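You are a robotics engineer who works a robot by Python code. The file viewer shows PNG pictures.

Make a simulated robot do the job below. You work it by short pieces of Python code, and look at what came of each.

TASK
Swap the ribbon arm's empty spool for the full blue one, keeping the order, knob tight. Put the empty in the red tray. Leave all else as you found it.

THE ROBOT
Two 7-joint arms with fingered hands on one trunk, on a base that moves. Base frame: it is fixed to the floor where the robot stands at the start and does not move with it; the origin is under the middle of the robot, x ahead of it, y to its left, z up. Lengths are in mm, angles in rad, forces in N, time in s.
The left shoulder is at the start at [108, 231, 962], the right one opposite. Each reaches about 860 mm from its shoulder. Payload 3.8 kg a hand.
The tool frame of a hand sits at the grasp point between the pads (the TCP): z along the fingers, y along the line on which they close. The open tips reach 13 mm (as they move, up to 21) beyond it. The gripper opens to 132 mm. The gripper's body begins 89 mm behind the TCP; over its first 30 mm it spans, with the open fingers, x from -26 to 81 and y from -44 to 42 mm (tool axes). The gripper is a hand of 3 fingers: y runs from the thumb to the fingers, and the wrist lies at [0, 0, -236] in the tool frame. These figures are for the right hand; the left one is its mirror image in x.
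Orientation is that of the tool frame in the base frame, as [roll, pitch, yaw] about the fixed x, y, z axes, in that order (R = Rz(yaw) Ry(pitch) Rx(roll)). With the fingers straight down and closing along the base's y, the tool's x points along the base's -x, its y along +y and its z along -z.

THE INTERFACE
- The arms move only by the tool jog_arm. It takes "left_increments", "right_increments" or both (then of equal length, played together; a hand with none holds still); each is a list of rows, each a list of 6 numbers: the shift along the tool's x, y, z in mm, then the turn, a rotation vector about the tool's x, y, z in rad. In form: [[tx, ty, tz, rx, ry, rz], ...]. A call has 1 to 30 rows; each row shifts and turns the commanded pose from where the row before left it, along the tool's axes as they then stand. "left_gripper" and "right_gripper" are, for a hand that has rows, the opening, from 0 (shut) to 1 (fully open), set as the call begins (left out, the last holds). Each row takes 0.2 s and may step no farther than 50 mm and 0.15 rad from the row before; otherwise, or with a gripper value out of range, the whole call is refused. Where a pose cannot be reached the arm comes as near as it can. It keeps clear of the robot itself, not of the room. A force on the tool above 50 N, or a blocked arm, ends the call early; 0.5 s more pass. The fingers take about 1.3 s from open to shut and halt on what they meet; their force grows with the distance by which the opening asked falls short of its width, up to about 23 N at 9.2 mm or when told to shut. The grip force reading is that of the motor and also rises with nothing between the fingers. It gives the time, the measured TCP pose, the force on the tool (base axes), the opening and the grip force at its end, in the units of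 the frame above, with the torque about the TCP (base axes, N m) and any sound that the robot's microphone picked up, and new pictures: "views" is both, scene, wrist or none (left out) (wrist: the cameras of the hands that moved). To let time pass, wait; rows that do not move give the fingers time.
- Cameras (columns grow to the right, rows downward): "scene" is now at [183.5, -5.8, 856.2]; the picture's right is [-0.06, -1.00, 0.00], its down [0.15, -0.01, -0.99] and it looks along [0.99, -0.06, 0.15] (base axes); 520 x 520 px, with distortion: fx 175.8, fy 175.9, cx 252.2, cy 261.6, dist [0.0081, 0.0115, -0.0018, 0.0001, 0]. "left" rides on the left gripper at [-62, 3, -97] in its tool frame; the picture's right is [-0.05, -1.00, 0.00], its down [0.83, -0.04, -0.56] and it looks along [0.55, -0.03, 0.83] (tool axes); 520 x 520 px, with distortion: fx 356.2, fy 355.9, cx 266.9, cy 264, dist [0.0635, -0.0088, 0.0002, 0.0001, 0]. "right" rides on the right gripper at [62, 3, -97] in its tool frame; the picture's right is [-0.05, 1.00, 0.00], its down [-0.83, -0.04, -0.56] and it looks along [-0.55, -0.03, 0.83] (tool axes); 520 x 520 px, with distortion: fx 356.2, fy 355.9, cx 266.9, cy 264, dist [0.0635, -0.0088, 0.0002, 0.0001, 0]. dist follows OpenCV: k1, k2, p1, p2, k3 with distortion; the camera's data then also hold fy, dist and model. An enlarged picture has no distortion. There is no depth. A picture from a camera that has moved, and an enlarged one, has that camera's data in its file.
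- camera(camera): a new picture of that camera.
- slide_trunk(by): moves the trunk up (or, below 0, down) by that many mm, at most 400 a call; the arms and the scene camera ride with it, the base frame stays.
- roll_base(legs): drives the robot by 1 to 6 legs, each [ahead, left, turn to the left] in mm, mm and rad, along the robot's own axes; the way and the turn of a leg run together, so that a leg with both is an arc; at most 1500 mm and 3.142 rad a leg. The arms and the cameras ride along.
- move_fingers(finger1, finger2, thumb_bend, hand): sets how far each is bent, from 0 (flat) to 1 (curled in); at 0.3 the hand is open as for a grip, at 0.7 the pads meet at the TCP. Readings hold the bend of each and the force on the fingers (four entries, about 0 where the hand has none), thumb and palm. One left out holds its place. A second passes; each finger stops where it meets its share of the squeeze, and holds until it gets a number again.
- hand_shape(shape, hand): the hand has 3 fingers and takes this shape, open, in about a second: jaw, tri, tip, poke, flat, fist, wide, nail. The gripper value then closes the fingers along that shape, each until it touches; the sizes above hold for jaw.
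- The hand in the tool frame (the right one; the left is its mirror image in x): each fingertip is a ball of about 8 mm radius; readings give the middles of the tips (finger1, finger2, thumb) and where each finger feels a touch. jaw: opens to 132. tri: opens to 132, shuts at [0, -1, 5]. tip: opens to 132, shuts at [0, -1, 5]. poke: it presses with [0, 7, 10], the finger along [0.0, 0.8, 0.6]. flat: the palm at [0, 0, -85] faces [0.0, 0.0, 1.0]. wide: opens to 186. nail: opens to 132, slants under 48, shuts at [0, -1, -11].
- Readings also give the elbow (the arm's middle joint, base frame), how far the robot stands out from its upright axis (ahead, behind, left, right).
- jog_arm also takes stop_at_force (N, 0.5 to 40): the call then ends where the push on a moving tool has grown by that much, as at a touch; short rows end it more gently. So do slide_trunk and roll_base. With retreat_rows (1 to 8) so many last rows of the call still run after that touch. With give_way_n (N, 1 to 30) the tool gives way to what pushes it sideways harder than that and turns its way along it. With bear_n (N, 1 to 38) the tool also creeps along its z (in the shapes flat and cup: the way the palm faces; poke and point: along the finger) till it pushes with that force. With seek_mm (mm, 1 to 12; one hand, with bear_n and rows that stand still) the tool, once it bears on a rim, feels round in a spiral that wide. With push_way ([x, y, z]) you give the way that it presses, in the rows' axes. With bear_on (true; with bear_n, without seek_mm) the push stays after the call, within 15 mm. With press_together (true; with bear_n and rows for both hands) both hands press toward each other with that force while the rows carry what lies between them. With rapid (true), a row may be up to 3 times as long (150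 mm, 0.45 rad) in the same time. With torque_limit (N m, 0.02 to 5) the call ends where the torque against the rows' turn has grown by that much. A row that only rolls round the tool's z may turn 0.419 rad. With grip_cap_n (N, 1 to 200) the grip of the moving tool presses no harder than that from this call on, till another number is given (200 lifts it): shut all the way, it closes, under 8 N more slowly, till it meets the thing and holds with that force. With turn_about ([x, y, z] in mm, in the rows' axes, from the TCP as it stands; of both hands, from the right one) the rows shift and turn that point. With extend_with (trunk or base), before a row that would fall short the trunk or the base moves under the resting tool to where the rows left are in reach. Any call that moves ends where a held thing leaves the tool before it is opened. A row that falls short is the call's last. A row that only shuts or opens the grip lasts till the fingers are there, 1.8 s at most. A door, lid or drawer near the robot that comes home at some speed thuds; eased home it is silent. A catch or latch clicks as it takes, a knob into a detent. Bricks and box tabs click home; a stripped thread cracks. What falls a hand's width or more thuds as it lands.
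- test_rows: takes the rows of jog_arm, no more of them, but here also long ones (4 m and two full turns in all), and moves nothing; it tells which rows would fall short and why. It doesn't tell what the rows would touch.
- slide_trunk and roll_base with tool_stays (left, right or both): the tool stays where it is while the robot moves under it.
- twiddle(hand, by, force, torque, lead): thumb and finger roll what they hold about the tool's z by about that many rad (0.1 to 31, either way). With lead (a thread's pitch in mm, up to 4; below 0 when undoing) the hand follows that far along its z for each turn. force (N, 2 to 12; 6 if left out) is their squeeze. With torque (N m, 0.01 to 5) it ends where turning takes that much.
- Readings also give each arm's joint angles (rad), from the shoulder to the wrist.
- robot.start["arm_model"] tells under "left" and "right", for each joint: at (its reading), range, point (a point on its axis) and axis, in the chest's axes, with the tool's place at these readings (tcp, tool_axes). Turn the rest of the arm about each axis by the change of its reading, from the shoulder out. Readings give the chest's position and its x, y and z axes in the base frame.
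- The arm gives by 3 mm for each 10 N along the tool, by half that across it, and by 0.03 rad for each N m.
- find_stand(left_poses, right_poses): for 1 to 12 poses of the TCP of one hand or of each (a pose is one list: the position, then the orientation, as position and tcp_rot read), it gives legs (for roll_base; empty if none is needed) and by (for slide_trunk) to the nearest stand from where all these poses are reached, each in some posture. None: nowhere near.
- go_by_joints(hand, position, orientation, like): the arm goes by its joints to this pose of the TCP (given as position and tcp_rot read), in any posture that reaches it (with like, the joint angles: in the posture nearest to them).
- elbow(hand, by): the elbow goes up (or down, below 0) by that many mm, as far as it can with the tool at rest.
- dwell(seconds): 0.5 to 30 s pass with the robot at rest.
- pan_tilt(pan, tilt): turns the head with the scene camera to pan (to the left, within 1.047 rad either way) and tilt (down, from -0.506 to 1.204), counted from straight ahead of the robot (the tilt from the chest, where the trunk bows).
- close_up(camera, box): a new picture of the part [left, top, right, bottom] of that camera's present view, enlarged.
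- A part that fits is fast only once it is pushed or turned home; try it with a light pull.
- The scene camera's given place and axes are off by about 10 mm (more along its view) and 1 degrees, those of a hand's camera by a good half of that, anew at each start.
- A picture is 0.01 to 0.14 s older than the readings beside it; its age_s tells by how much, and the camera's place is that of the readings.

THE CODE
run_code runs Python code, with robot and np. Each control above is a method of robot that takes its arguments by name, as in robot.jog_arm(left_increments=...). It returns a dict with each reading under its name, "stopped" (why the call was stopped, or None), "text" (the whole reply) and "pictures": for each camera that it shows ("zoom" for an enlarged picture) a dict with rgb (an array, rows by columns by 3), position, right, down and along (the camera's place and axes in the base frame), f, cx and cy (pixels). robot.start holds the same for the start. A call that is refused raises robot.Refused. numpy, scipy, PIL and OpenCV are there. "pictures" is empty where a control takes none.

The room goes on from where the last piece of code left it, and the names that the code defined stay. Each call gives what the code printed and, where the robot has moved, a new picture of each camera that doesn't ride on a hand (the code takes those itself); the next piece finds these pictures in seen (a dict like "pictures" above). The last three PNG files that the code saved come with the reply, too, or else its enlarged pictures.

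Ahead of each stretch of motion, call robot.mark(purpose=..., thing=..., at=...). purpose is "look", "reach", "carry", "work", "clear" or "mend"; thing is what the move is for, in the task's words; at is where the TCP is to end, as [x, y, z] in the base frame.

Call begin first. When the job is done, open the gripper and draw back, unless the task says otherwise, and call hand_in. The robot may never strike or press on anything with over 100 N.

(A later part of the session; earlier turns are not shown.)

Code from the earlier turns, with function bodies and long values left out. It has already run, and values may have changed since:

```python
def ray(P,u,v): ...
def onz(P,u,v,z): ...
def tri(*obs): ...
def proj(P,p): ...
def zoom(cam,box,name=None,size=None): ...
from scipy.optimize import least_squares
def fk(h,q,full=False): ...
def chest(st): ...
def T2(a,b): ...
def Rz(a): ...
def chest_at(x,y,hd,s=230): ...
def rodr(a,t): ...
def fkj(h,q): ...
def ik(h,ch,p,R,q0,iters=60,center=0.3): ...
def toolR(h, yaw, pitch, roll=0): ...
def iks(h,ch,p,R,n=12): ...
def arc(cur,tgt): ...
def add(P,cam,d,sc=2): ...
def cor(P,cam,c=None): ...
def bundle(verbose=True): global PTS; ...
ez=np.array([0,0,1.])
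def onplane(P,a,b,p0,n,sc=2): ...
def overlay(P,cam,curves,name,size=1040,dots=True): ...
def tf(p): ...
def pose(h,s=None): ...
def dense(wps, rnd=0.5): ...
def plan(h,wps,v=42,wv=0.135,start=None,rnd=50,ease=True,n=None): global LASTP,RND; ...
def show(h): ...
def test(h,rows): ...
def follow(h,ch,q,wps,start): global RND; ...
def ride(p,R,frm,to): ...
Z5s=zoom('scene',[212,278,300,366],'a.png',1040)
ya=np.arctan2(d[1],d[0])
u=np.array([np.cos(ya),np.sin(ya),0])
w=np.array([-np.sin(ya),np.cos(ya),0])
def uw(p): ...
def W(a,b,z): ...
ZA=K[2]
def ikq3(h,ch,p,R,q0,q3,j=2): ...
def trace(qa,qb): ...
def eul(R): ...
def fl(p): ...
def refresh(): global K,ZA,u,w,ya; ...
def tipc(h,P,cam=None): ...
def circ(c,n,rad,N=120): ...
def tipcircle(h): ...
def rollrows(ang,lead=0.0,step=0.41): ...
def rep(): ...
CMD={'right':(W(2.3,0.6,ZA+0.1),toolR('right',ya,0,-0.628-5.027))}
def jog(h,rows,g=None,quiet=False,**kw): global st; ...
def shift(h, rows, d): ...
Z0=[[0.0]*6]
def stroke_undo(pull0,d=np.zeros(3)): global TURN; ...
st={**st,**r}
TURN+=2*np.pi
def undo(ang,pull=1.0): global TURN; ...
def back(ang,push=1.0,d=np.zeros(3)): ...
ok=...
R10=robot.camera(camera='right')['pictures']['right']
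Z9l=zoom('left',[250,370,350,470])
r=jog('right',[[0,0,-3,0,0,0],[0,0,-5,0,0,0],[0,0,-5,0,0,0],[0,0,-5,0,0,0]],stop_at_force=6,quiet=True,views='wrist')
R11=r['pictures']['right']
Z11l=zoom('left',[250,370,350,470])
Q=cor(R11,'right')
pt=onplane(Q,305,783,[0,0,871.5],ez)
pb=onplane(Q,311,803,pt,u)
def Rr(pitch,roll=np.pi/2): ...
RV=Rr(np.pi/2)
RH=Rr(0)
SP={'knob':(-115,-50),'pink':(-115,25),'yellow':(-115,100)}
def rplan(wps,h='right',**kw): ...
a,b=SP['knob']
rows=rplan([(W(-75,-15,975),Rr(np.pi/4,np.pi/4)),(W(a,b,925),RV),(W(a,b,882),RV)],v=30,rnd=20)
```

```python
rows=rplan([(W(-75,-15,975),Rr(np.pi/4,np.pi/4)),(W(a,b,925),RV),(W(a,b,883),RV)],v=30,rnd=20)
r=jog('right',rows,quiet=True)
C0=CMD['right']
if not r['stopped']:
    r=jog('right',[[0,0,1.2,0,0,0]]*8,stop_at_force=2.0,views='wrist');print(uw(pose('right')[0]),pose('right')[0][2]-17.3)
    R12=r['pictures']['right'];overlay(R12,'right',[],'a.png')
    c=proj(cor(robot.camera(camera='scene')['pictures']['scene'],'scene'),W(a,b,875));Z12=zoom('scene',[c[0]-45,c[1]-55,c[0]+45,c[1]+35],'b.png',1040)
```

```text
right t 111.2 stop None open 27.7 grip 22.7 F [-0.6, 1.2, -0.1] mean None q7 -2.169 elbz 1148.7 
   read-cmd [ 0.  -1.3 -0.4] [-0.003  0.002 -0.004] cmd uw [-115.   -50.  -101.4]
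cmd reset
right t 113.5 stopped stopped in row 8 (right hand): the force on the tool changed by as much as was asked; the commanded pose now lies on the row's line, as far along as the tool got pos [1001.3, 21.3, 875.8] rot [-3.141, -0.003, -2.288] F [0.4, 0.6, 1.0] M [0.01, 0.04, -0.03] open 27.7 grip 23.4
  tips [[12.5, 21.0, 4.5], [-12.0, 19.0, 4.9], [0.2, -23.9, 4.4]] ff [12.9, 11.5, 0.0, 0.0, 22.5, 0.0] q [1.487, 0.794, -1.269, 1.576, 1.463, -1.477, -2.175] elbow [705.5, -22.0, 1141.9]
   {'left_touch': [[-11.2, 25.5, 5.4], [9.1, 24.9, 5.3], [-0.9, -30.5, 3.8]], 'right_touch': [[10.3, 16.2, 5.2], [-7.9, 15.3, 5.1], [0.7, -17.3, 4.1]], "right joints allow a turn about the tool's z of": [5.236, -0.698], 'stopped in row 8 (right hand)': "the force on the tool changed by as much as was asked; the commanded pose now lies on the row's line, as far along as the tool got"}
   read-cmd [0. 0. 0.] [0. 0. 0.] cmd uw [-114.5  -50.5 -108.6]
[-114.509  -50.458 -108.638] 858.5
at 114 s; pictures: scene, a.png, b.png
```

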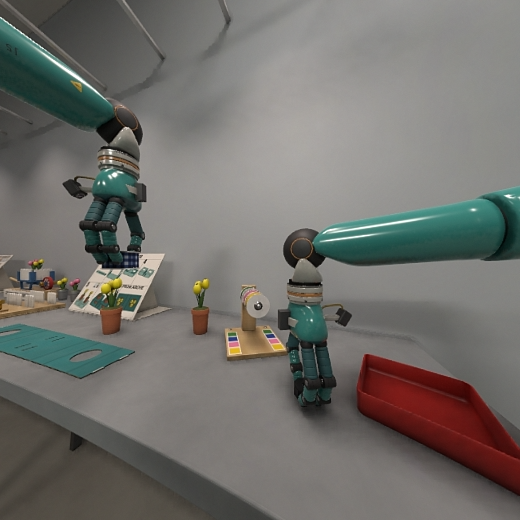

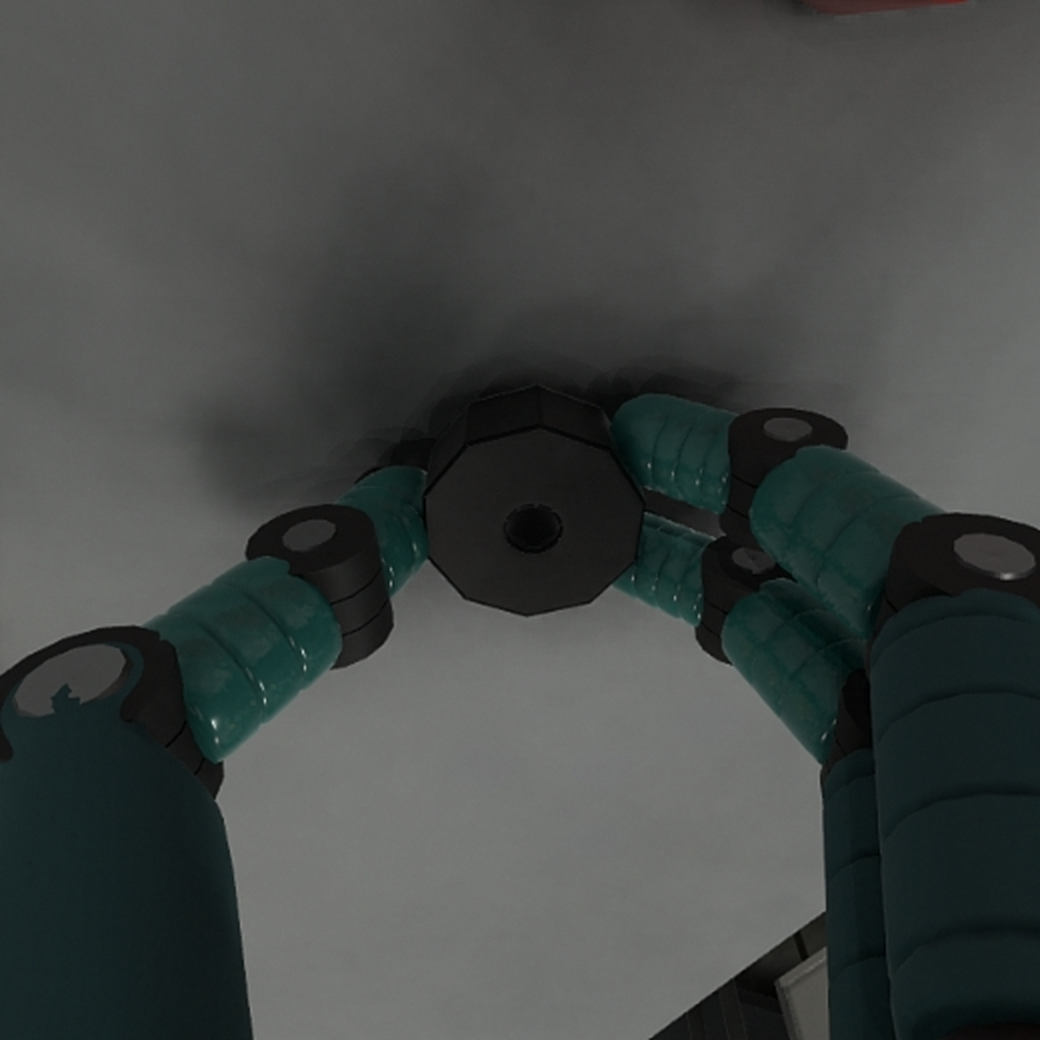

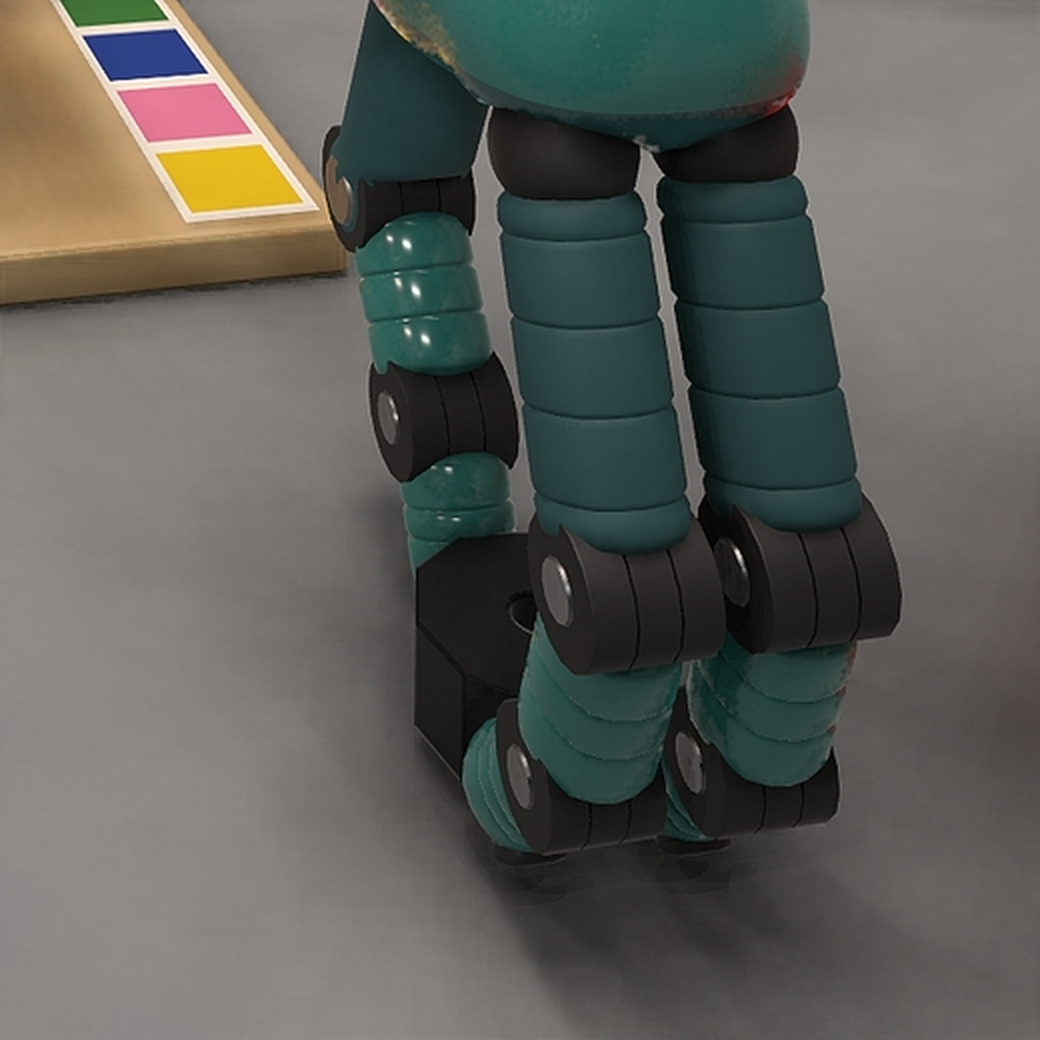

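```python
H=859.0
CMD['right']=(C0[0]*[1,1,0]+[0,0,876.0],C0[1]);KNOBPOSE=CMD['right']
WA,ZAX=0.8,ZA+0.3   # rod axis in commanded coordinates
def A(a,dz=0.0,dw=0.0): return W(a,WA+dw,ZAX+dz)
def to_rod(spot,uend,dz=-2):
    a,b=spot
    return rplan([(W(a,b,930),RV),(W(-75,b*0.3,972),Rr(np.pi/4)),(A(-35,dz),RH),(A(uend,dz),RH)],v=30,rnd=20)
rows=Z0+to_rod(SP['knob'],33);test('right',rows)
robot.mark(purpose="reach",thing="yellow spool",at=fl(A(33,-2)))
r=jog('right',rows,0.62,quiet=True,views='wrist')
R13=r['pictures']['right'];overlay(R13,'right',tipc('right',R13),'a.png')
Z13l=zoom('left',[250,330,430,510]);overlay(Z13l,'left',[],'b.png')
```

```text
17 every row is in reach
right fingertips at the last pose, as now bent (base frame): [[1142.0, -49.0, 961.0], [1158.0, -31.0, 963.0], [1149.0, -40.0, 1006.0]]
right t 118.5 stop None open 81.1 grip 0.0 F [0.8, 0.2, -0.1] mean None q7 -1.244 elbz 1079.0 
   read-cmd [ 0.3 -1.1 -2.6] [-0.004 -0.003 -0.002] cmd uw [33.   0.8 -1.7]
at 118 s; pictures: scene, a.png, b.png
```

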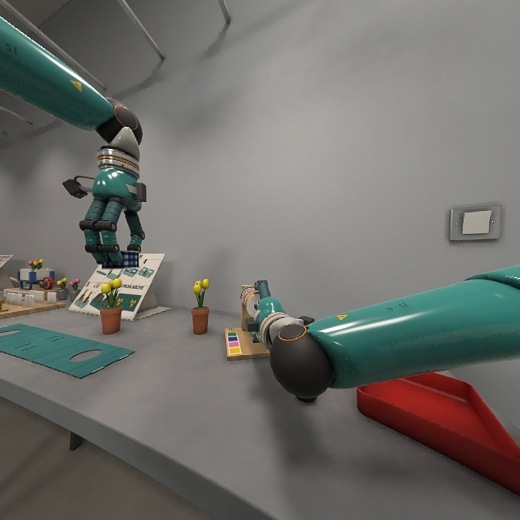

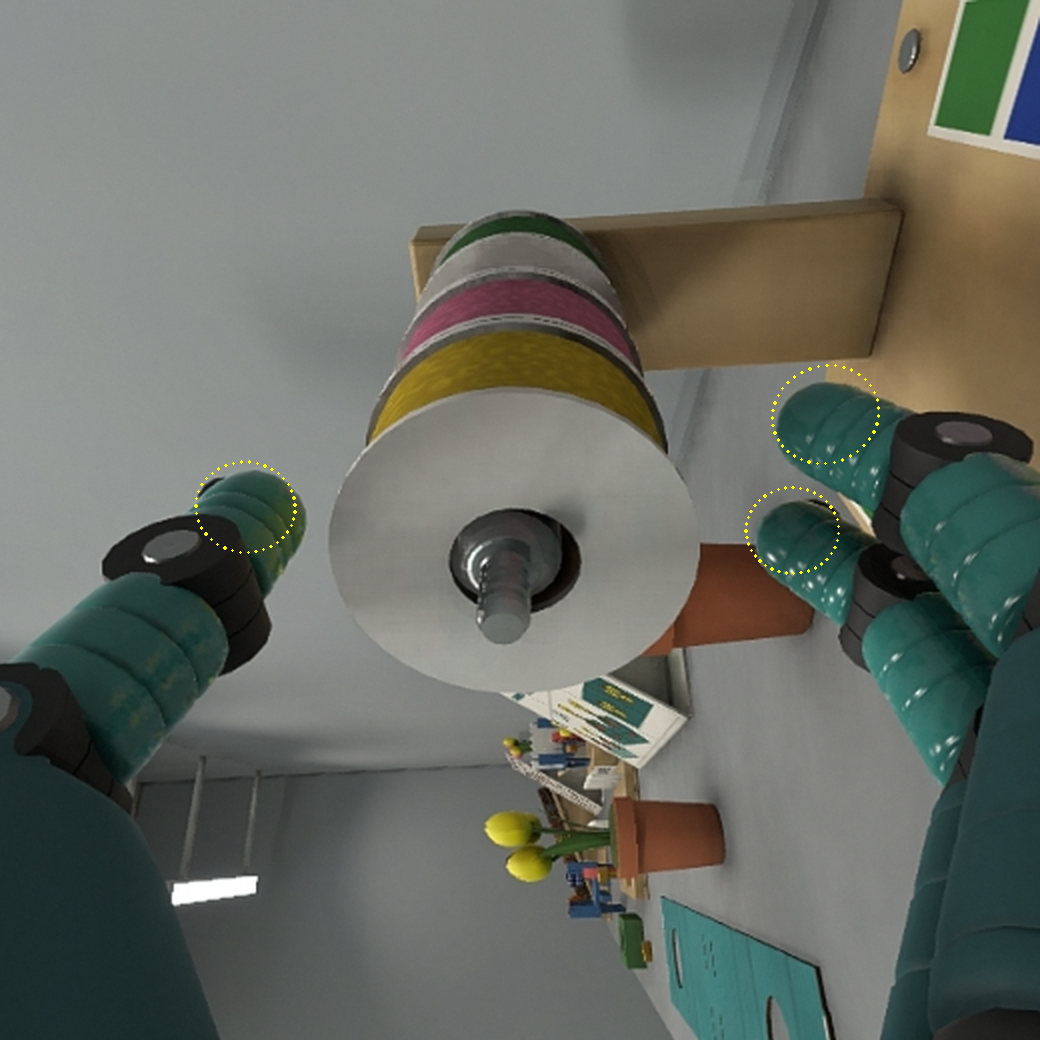

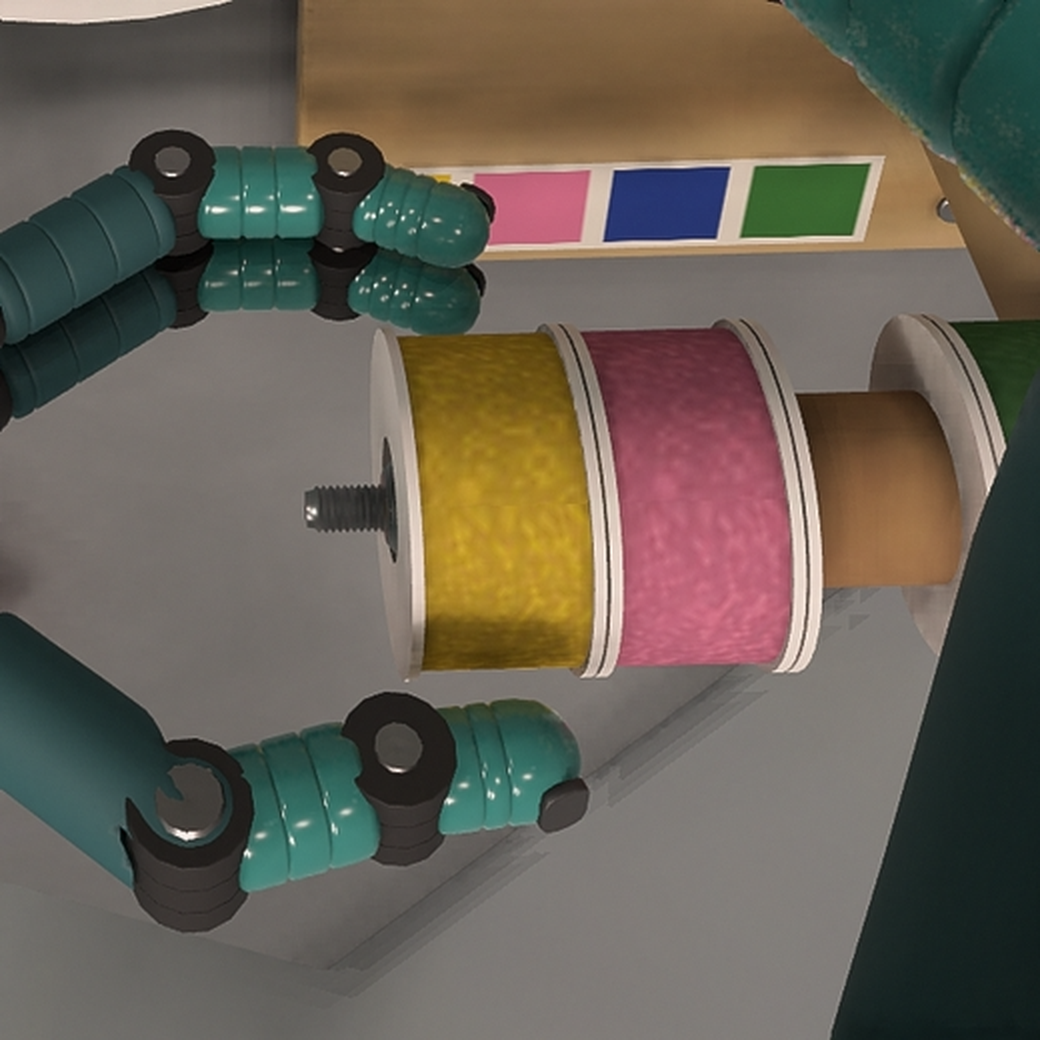

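```python
def toolcam(h,P,s=None):
    p,R=pose(h,s);Q=cor(P,h);Q['position']=R.T@(Q['position']-p)
    for k in ['right','down','along']: Q[k]=R.T@Q[k]
    return Q
TC={'right':toolcam('right',R13)};TC['right'].pop('rgb')
print(TC['right'])
T=TC['right']
print('axis px',[(proj(T,[0,0,z])*2+.5).round(1) for z in [-25,-10,-2.7,5]])
print('knob',onplane(T,532,530,[0,0,-2.7],ez),onplane(T,537,529,[0,0,-2.7],ez),onplane(T,541,527,[0,0,-2.7],ez))
def fitcirc(T,px,rad=None,z=None):
    def res(x):
        zz=x[2] if z is None else z
        d=np.array([np.linalg.norm(onplane(T,a,b,[0,0,zz],ez)[:2]-x[:2]) for a,b in px]);return d-(rad if rad else d.mean())
    s=least_squares(res,[0,0,-10.]);return s.x.round(2),np.abs(s.fun).max().round(2)
print('yellow',fitcirc(T,[(329,545),(700,548),(515,388),(510,692),(380,435),(650,437),(390,650),(640,651)],29))
print('stud',onplane(T,504,622,[0,0,-25],ez))
```

```text
{'position': array([  65.203,    2.259, -104.518]), 'right': array([-0.049,  0.999, -0.013]), 'down': array([-0.831, -0.048, -0.555]), 'along': array([-0.554, -0.017,  0.832]), 'f': 356.2, 'cx': 266.9, 'cy': 264.0, 'fy': 355.9, 'dist': array([ 0.064, -0.009,  0.   ,  0.   ,  0.   ]), 'model': 'radial', 'age_s': 0.029}
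axis px [array([533.8, 599.4]), array([532.7, 540.1]), array([532.2, 515.7]), array([531.8, 492.4])]
knob [-2.925 -0.181 -2.7  ] [-2.767  0.687 -2.7  ] [-2.394  1.392 -2.7  ]
yellow (array([ -1.51,  -2.8 , -13.45]), np.float64(0.32))
stud [ -4.002  -4.571 -25.   ]
at 118 s; pictures: none, as the robot has not moved
```

```python
ypx=[(329,545),(700,548),(515,388),(510,692),(380,435),(650,437),(390,650),(640,651)]
def res(x):
    T2_=dict(T);T2_['position']=T['position']+x[:3]
    r=list(onplane(T2_,536.5,528.5,[0,0,-2.7],ez)[:2]-[-0.2,0.1])
    r+=[np.linalg.norm(onplane(T2_,a,b,[0,0,-10.1],ez)[:2]-x[3:])-29 for a,b in ypx];return r
s=least_squares(res,np.zeros(5));print(s.x,np.abs(s.fun).max())
TC['right']=dict(T);TC['right']['position']=T['position']+s.x[:3];TR=TC['right']
def tover(P,T,curves,name):
    Q=dict(T);Q['rgb']=P['rgb'];overlay(Q,None,curves,name)
def ttips(h,T): return [(circ(t,np.array(t)-T['position'],7.5,40),'yellow') for t in st[h+'_fingertips']]
tover(R13,TR,ttips('right',TR)+[(circ([s.x[3],s.x[4],-10.1],ez,29),'red')],'a.png')
print('stud',onplane(TR,504,622,[0,0,-25.4],ez))
```

```text
[ 0.226 -0.561  3.35  -1.282 -3.356] 0.31682385307084715
stud [ -0.512  -4.81  -25.4  ]
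at 118 s; pictures: a.png
```

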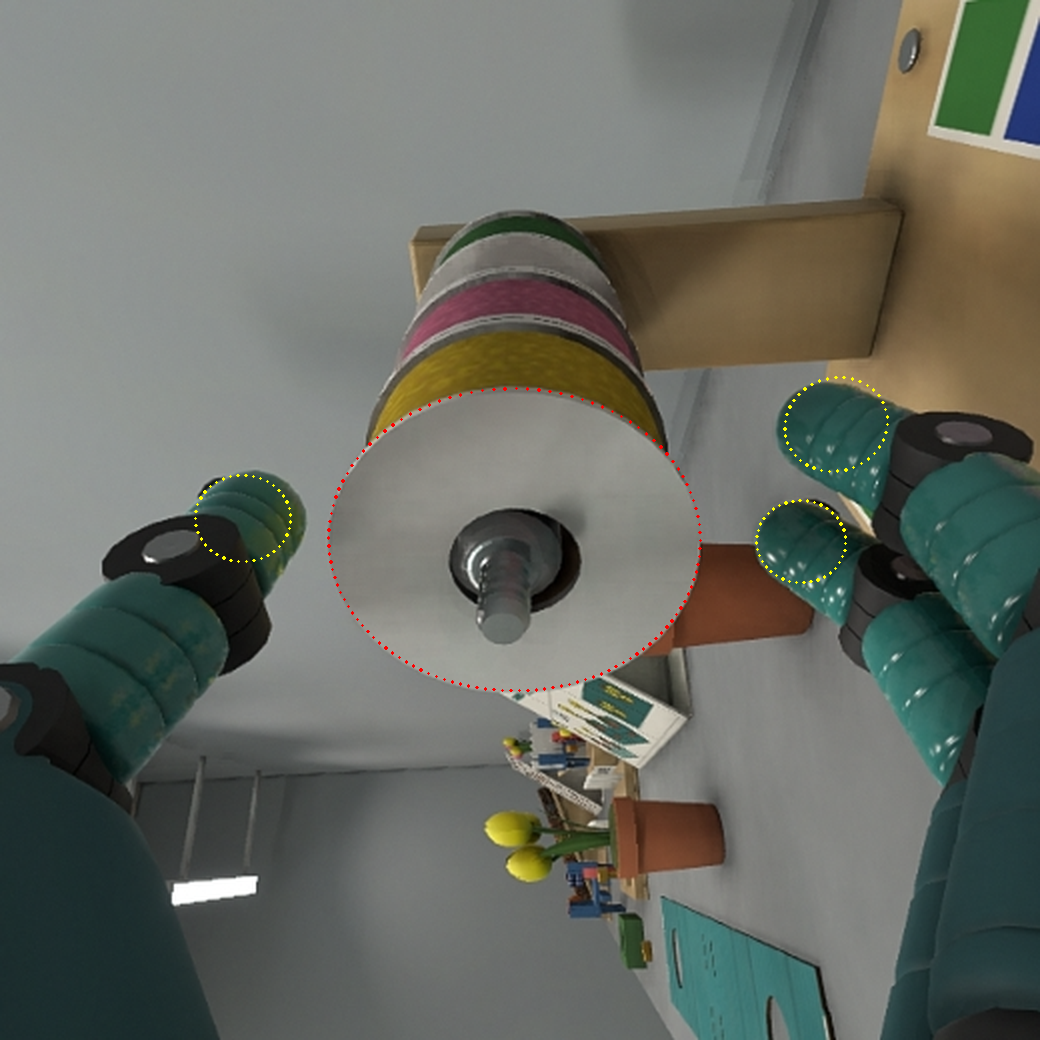

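```python
CMD['right']=(CMD['right'][0]-1.0*w-2.7*ez,CMD['right'][1])
def step(p,h='right',n=1):
    P,R=CMD[h];t=R.T@(np.array(p)-P)/n;return [fl(t)+[0,0,0]]*n
r=jog('right',step(A(33,-2))+[[0,0,0,0,0,0]]*3,0.0,grip_cap_n=15,quiet=True);print(st['right_finger forces'],tipcircle('right'))
robot.mark(purpose="carry",thing="yellow spool",at=fl(W(*SP['yellow'],881)))
if st['right_grasp_force']>8:
    rows=rplan([(A(30,-0.3),RH),(A(-32,-0.3),RH)],v=14,rnd=2)
    r=jog('right',rows,quiet=True,views='wrist')
    R14=r['pictures']['right'];tover(R14,TR,[(circ([0,0,-10.1],ez,29),'red')],'a.png')
    Z14l=zoom('left',[200,330,380,510]);overlay(Z14l,'left',[],'b.png')
```

```text
right t 119.7 stop None open 55.6 grip 0.0 F [-0.1, 1.1, 0.0] mean [0.22, 0.06, 0.16] q7 -1.251 elbz 1083.4 
   read-cmd [ 1.3 -0.9  0.7] [-0.003 -0.001 -0.002] cmd uw [33.   0.8 -1.7]
[0.1, 0.1, 0.0, 0.0, 0.2, 0.0] (array([-1.196, -0.663]), np.float64(38.14534538579933))
at 120 s; pictures: scene
```

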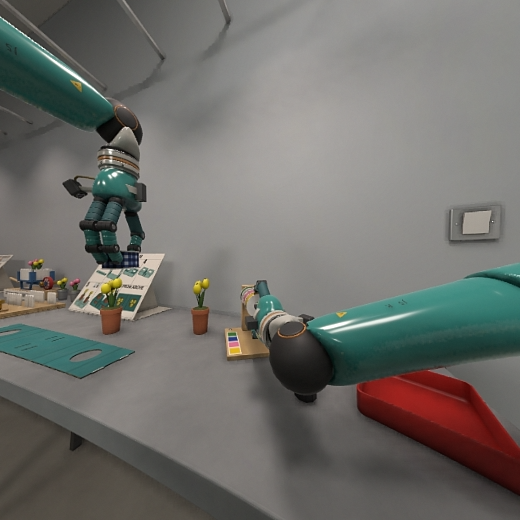

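```python
r=jog('right',Z0,0.0,quiet=True);print(st['right_finger forces'],tipcircle('right'))
if st['right_grasp_force']>8:
    rows=rplan([(A(30,-0.3),RH),(A(-32,-0.3),RH)],v=14,rnd=2)
    r=jog('right',rows,quiet=True,views='wrist')
    R14=r['pictures']['right'];tover(R14,TR,[(circ([0,0,-10.1],ez,29),'red')],'a.png')
    Z14l=zoom('left',[200,330,380,510]);overlay(Z14l,'left',[],'b.png')
```

```text
right t 120.5 stop None open 50.3 grip 15.2 F [-0.5, -0.7, 0.6] mean [-0.23, -0.31, 0.44] q7 -1.251 elbz 1083.4 
   read-cmd [ 1.4 -0.8  0.9] [-0.003 -0.001 -0.002] cmd uw [33.   0.8 -1.7]
[7.0, 6.6, 0.1, 0.1, 14.2, 0.0] (array([ 0.003, -0.388]), np.float64(34.71740763698172))
right t 122.1 stop None open 49.9 grip 15.4 F [0.4, -0.9, -0.4] mean None q7 -1.304 elbz 1076.5 
   read-cmd [ 1.1 -0.1  2.6] [-0.004 -0.    -0.002] cmd uw [-32.    0.8   0. ]
at 122 s; pictures: scene, a.png, b.png
```

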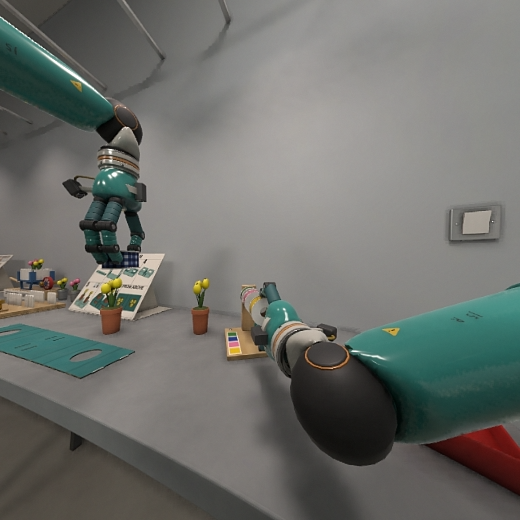

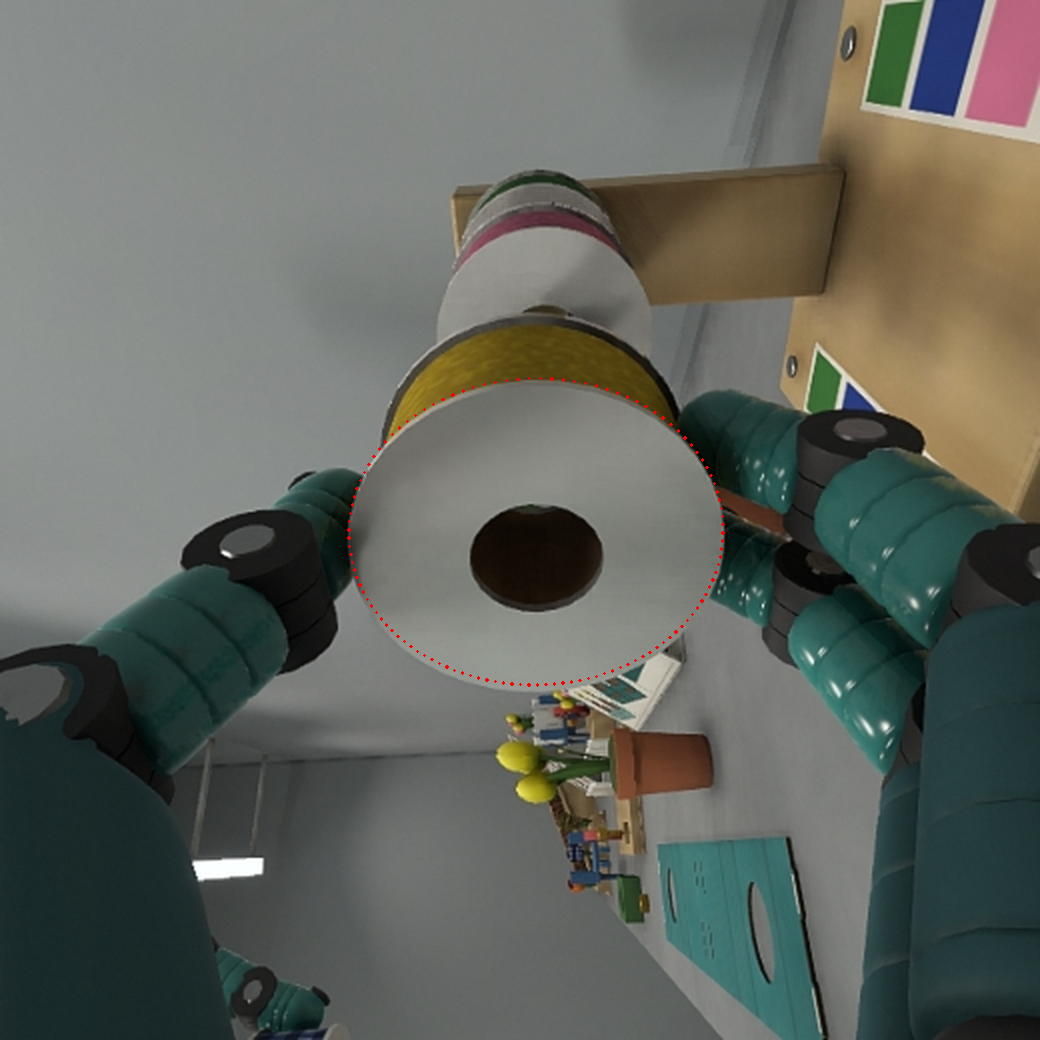

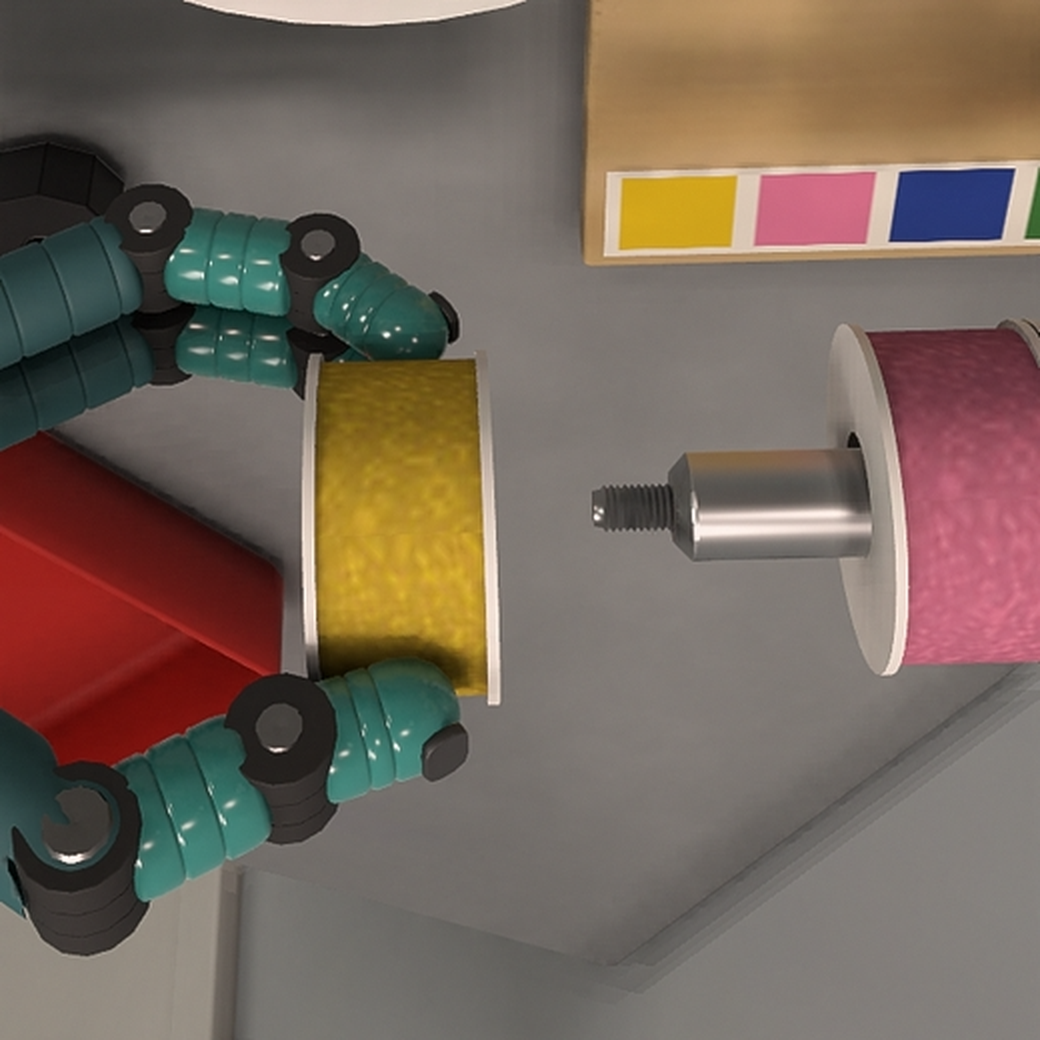

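```python
def set_down(spot,ztouch):
    a,b=spot
    rows=rplan([(W(-78,b*0.3,975),Rr(np.pi/4)),(W(a,b,930),RV),(W(a,b,ztouch+6),RV)],v=30,rnd=20)
    r=jog('right',rows,quiet=True)
    if r['stopped']: return r
    C0=CMD['right']
    r=jog('right',[[0,0,2,0,0,0]]*6,stop_at_force=2.0,quiet=True,views='wrist')
    if r['stopped']: CMD['right']=(C0[0]*[1,1,0]+[0,0,pose('right')[0][2]],C0[1])
    print('down at',pose('right')[0][2]);return r
CMD['right']=(CMD['right'][0]+0.3*w+1.3*ez,CMD['right'][1])
r=set_down(SP['yellow'],880)
YPOSE=CMD['right']
tover(r['pictures']['right'],TR,[(circ([0,0,-10.1],ez,29),'red')],'a.png')
```

```text
right t 125.4 stop None open 49.9 grip 15.2 F [-0.9, -0.4, -0.5] mean None q7 -2.009 elbz 1120.9 
   read-cmd [-0.2  0.5  1.4] [-0.004 -0.004  0.   ] cmd uw [-115.   100.   -98.4]
cmd reset
right t 127.1 stop stopped in row 6 (right hand): the force on the tool changed by as much as was asked; the commanded pose now lies on the row's line, as far along as the tool got open 49.9 grip 14.6 F [-1.1, 0.1, 0.9] mean None q7 -2.016 elbz 1113.4 {'stopped in row 6 (right hand)': "the force on the tool changed by as much as was asked; the commanded pose now lies on the row's line, as far along as the tool got"}
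   read-cmd [0. 0. 0.] [0. 0. 0.] cmd uw [-115.7   99.8 -104.3]
down at 880.1
at 127 s; pictures: scene, a.png
```

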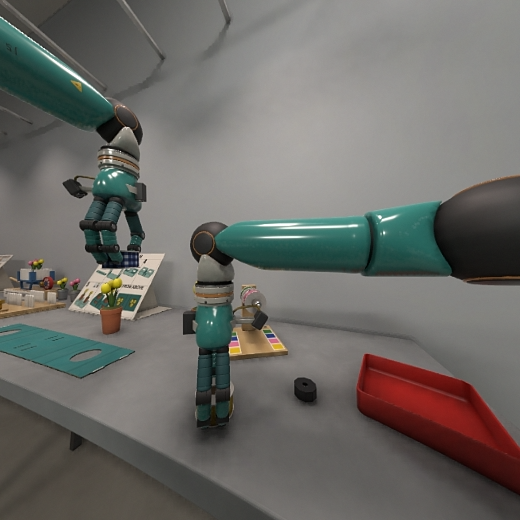

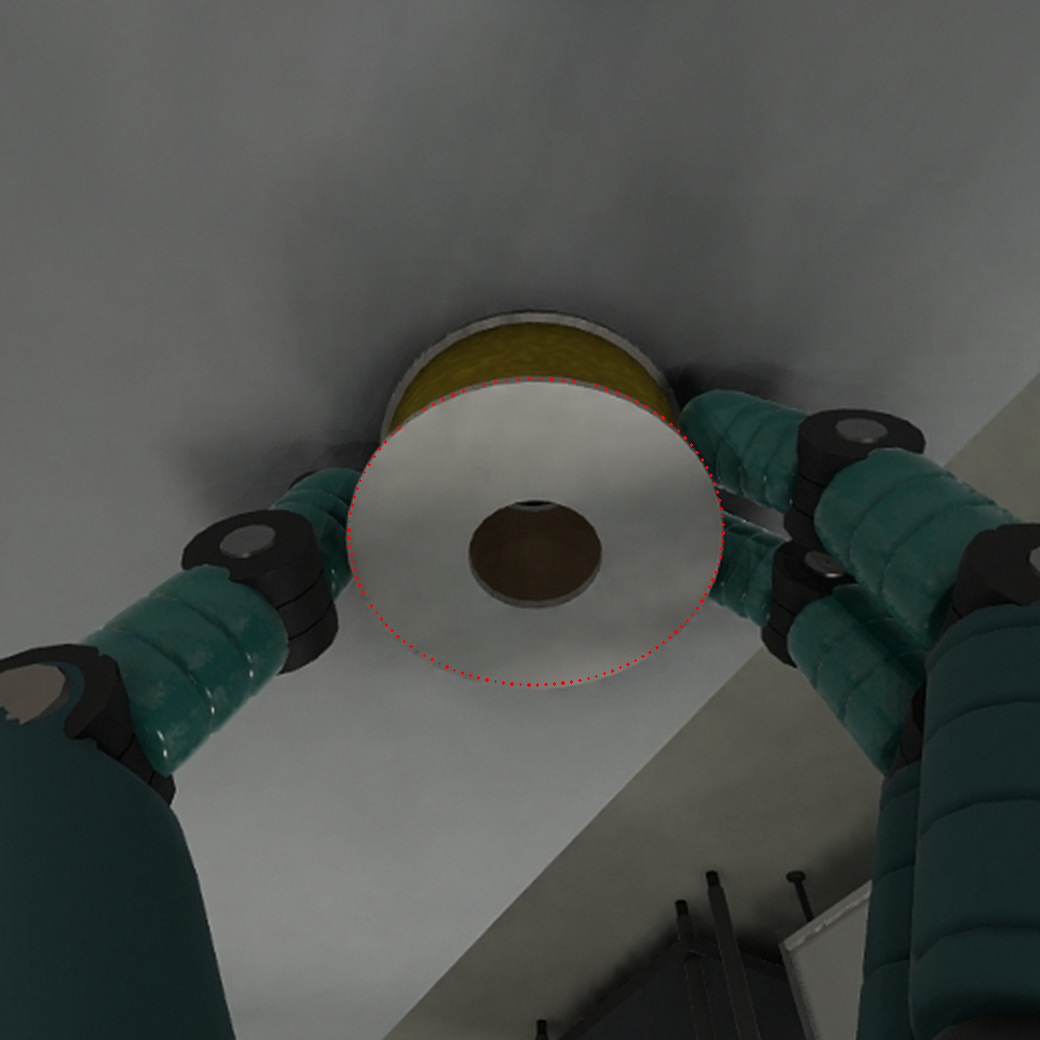

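```python
robot.mark(purpose="reach",thing="pink spool",at=fl(A(65.5,-1.3)))
rows=Z0+to_rod(SP['yellow'],65.5,-0.6)
r=jog('right',rows,0.62,quiet=True,views='wrist')
R15=robot.camera(camera='right')['pictures']['right'];tover(R15,TR,[(circ([0,0,-10.1],ez,29),'red')],'a.png')
Z15l=zoom('left',[250,330,430,510]);overlay(Z15l,'left',[],'b.png')
```

```text
right t 132.1 stop None open 79.4 grip 0.1 F [-0.9, 0.0, 0.2] mean None q7 -1.225 elbz 1084.5 
   read-cmd [ 0.5 -1.1  1.4] [-0.002 -0.004 -0.004] cmd uw [65.5  0.8 -0.3]
at 132 s; pictures: scene, a.png, b.png
```

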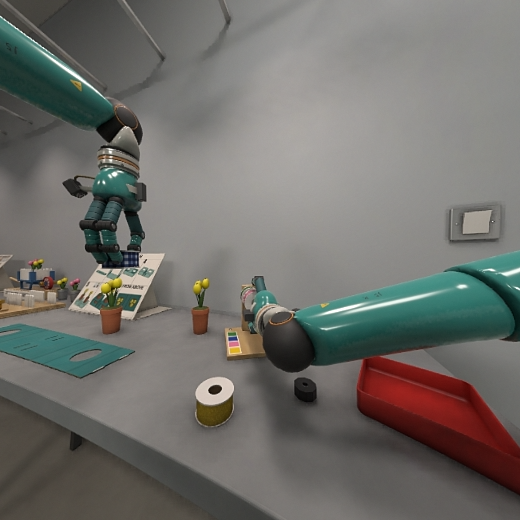

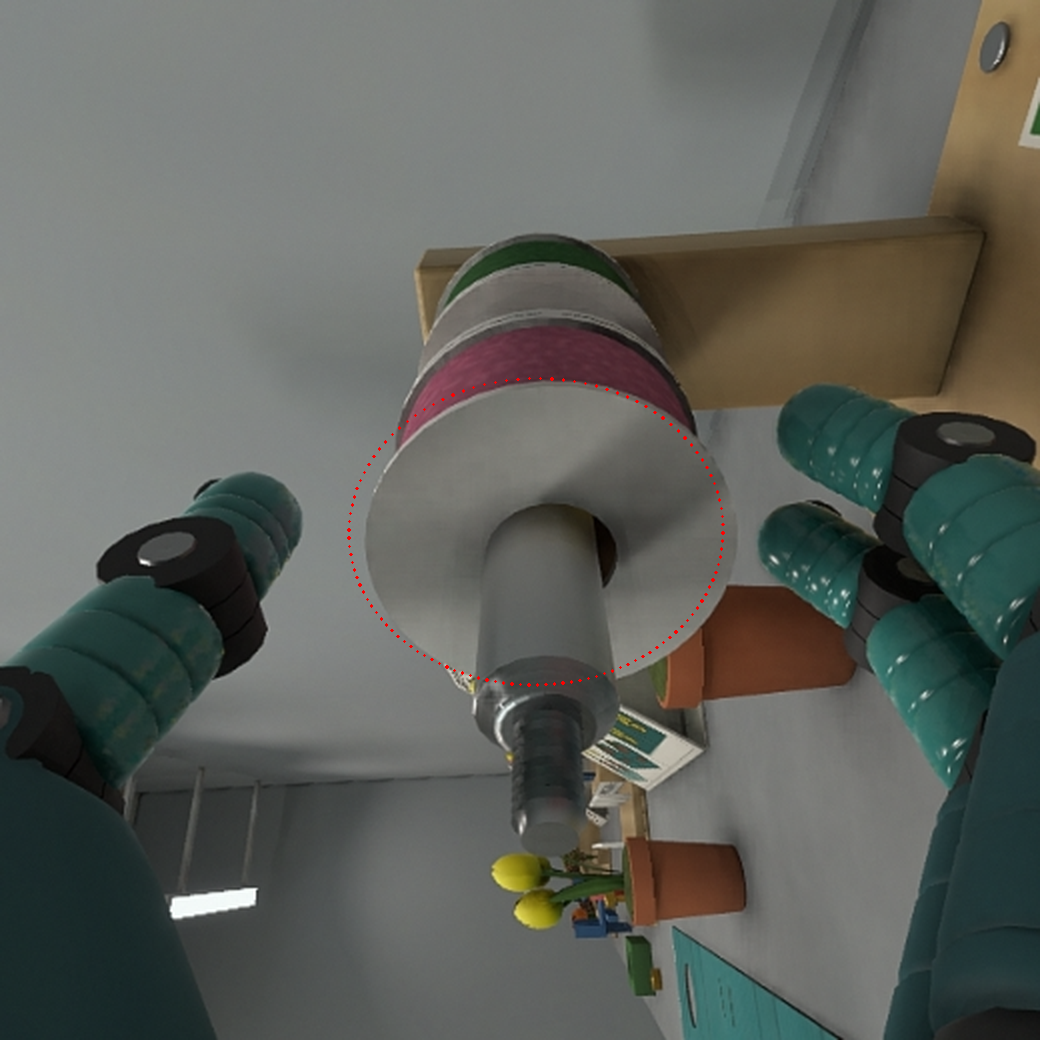

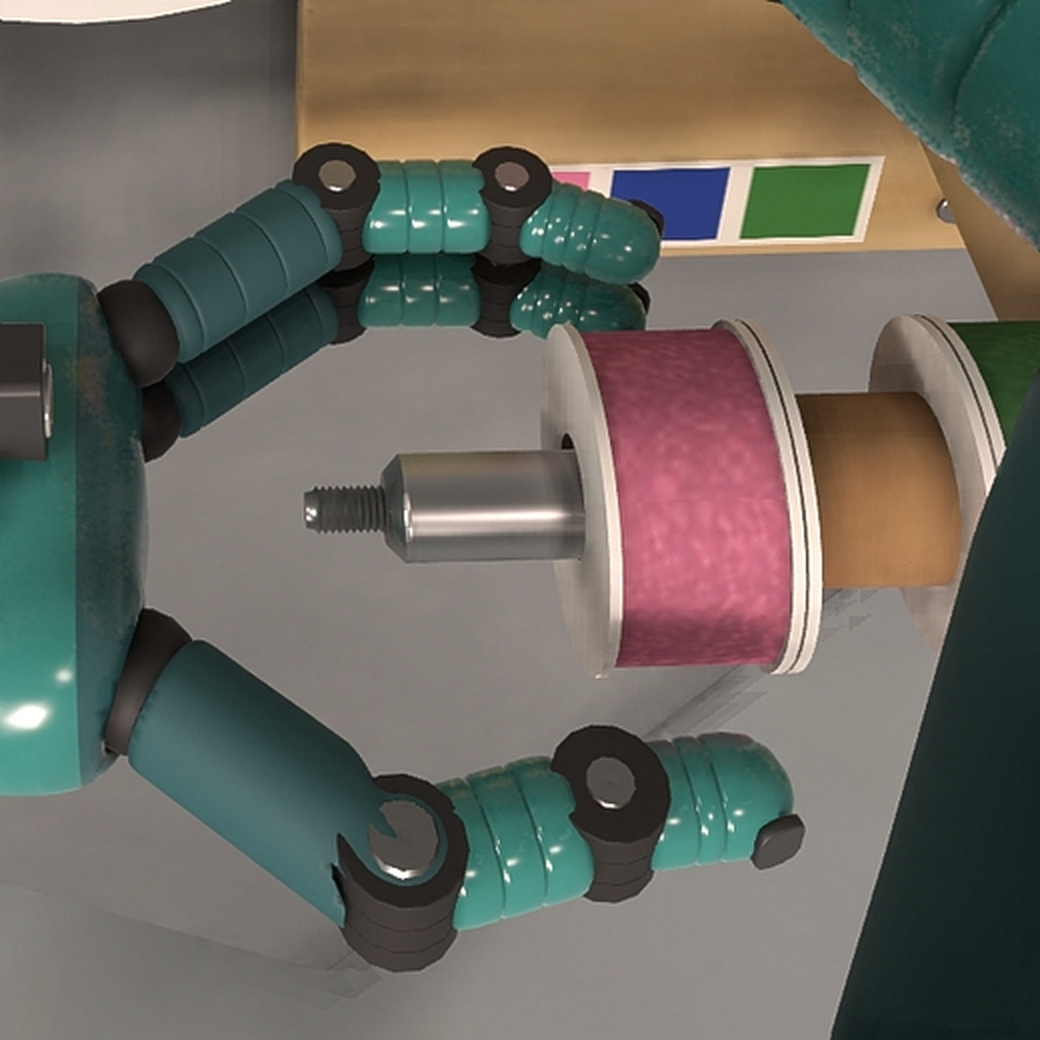

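```python
CMD['right']=(CMD['right'][0]-0.7*w+1.4*ez,CMD['right'][1])
r=jog('right',step(A(65.5,-1.3))+Z0*7,0.0,grip_cap_n=15,quiet=True);print(st['right_finger forces'],tipcircle('right'))
robot.mark(purpose="carry",thing="pink spool",at=fl(W(*SP['pink'],880)))
if st['right_grasp_force']>8:
    a,b=SP['pink']
    rows=rplan([(A(62,-0.6),RH),(A(-22,-0.6),RH)],v=18,rnd=2)
    r=jog('right',rows,quiet=True,views='wrist')
    tover(r['pictures']['right'],TR,[(circ([0,0,-10.1],ez,29),'red')],'a.png')
    Z14l=zoom('left',[230,330,410,510]);overlay(Z14l,'left',[],'b.png')
    if not r['stopped'] and st['right_opening']>45:
        r=set_down(SP['pink'],880);PPOSE=CMD['right']
        tover(r['pictures']['right'],TR,[(circ([0,0,-10.1],ez,29),'red')],'c.png')
```

```text
right t 134.1 stop None open 50.3 grip 15.7 F [0.3, -0.5, 1.4] mean [0.11, -0.33, 0.26] q7 -1.223 elbz 1085.4 
   read-cmd [0.7 0.7 0.1] [-0.003 -0.004 -0.002] cmd uw [65.5  0.8 -1. ]
[6.2, 5.8, 0.1, 0.0, 13.1, 0.0] (array([ 0.277, -0.52 ]), np.float64(34.78395483721762))
right t 135.8 stop None open 50.0 grip 15.1 F [0.5, 0.3, 0.4] mean None q7 -1.29 elbz 1074.6 
   read-cmd [-0.5  0.2 -0.8] [-0.003 -0.004 -0.002] cmd uw [-22.    0.8  -0.3]
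right t 139.0 stop None open 49.8 grip 15.1 F [0.2, -0.5, 0.2] mean None q7 -2.068 elbz 1132.3 
   read-cmd [-1.4 -0.1 -2.8] [-0.003  0.002  0.001] cmd uw [-115.    25.   -98.4]
cmd reset
right t 140.4 stop stopped in row 4 (right hand): the force on the tool changed by as much as was asked; the commanded pose now lies on the row's line, as far along as the tool got open 49.8 grip 14.5 F [-0.5, 0.4, 0.9] mean None q7 -2.07 elbz 1129.0 {'stopped in row 4 (right hand)': "the force on the tool changed by as much as was asked; the commanded pose now lies on the row's line, as far along as the tool got"}
   read-cmd [0. 0. 0.] [0. 0. 0.] cmd uw [-114.6   25.5 -104.2]
down at 880.2
at 140 s; pictures: scene, a.png, b.png, c.png
```

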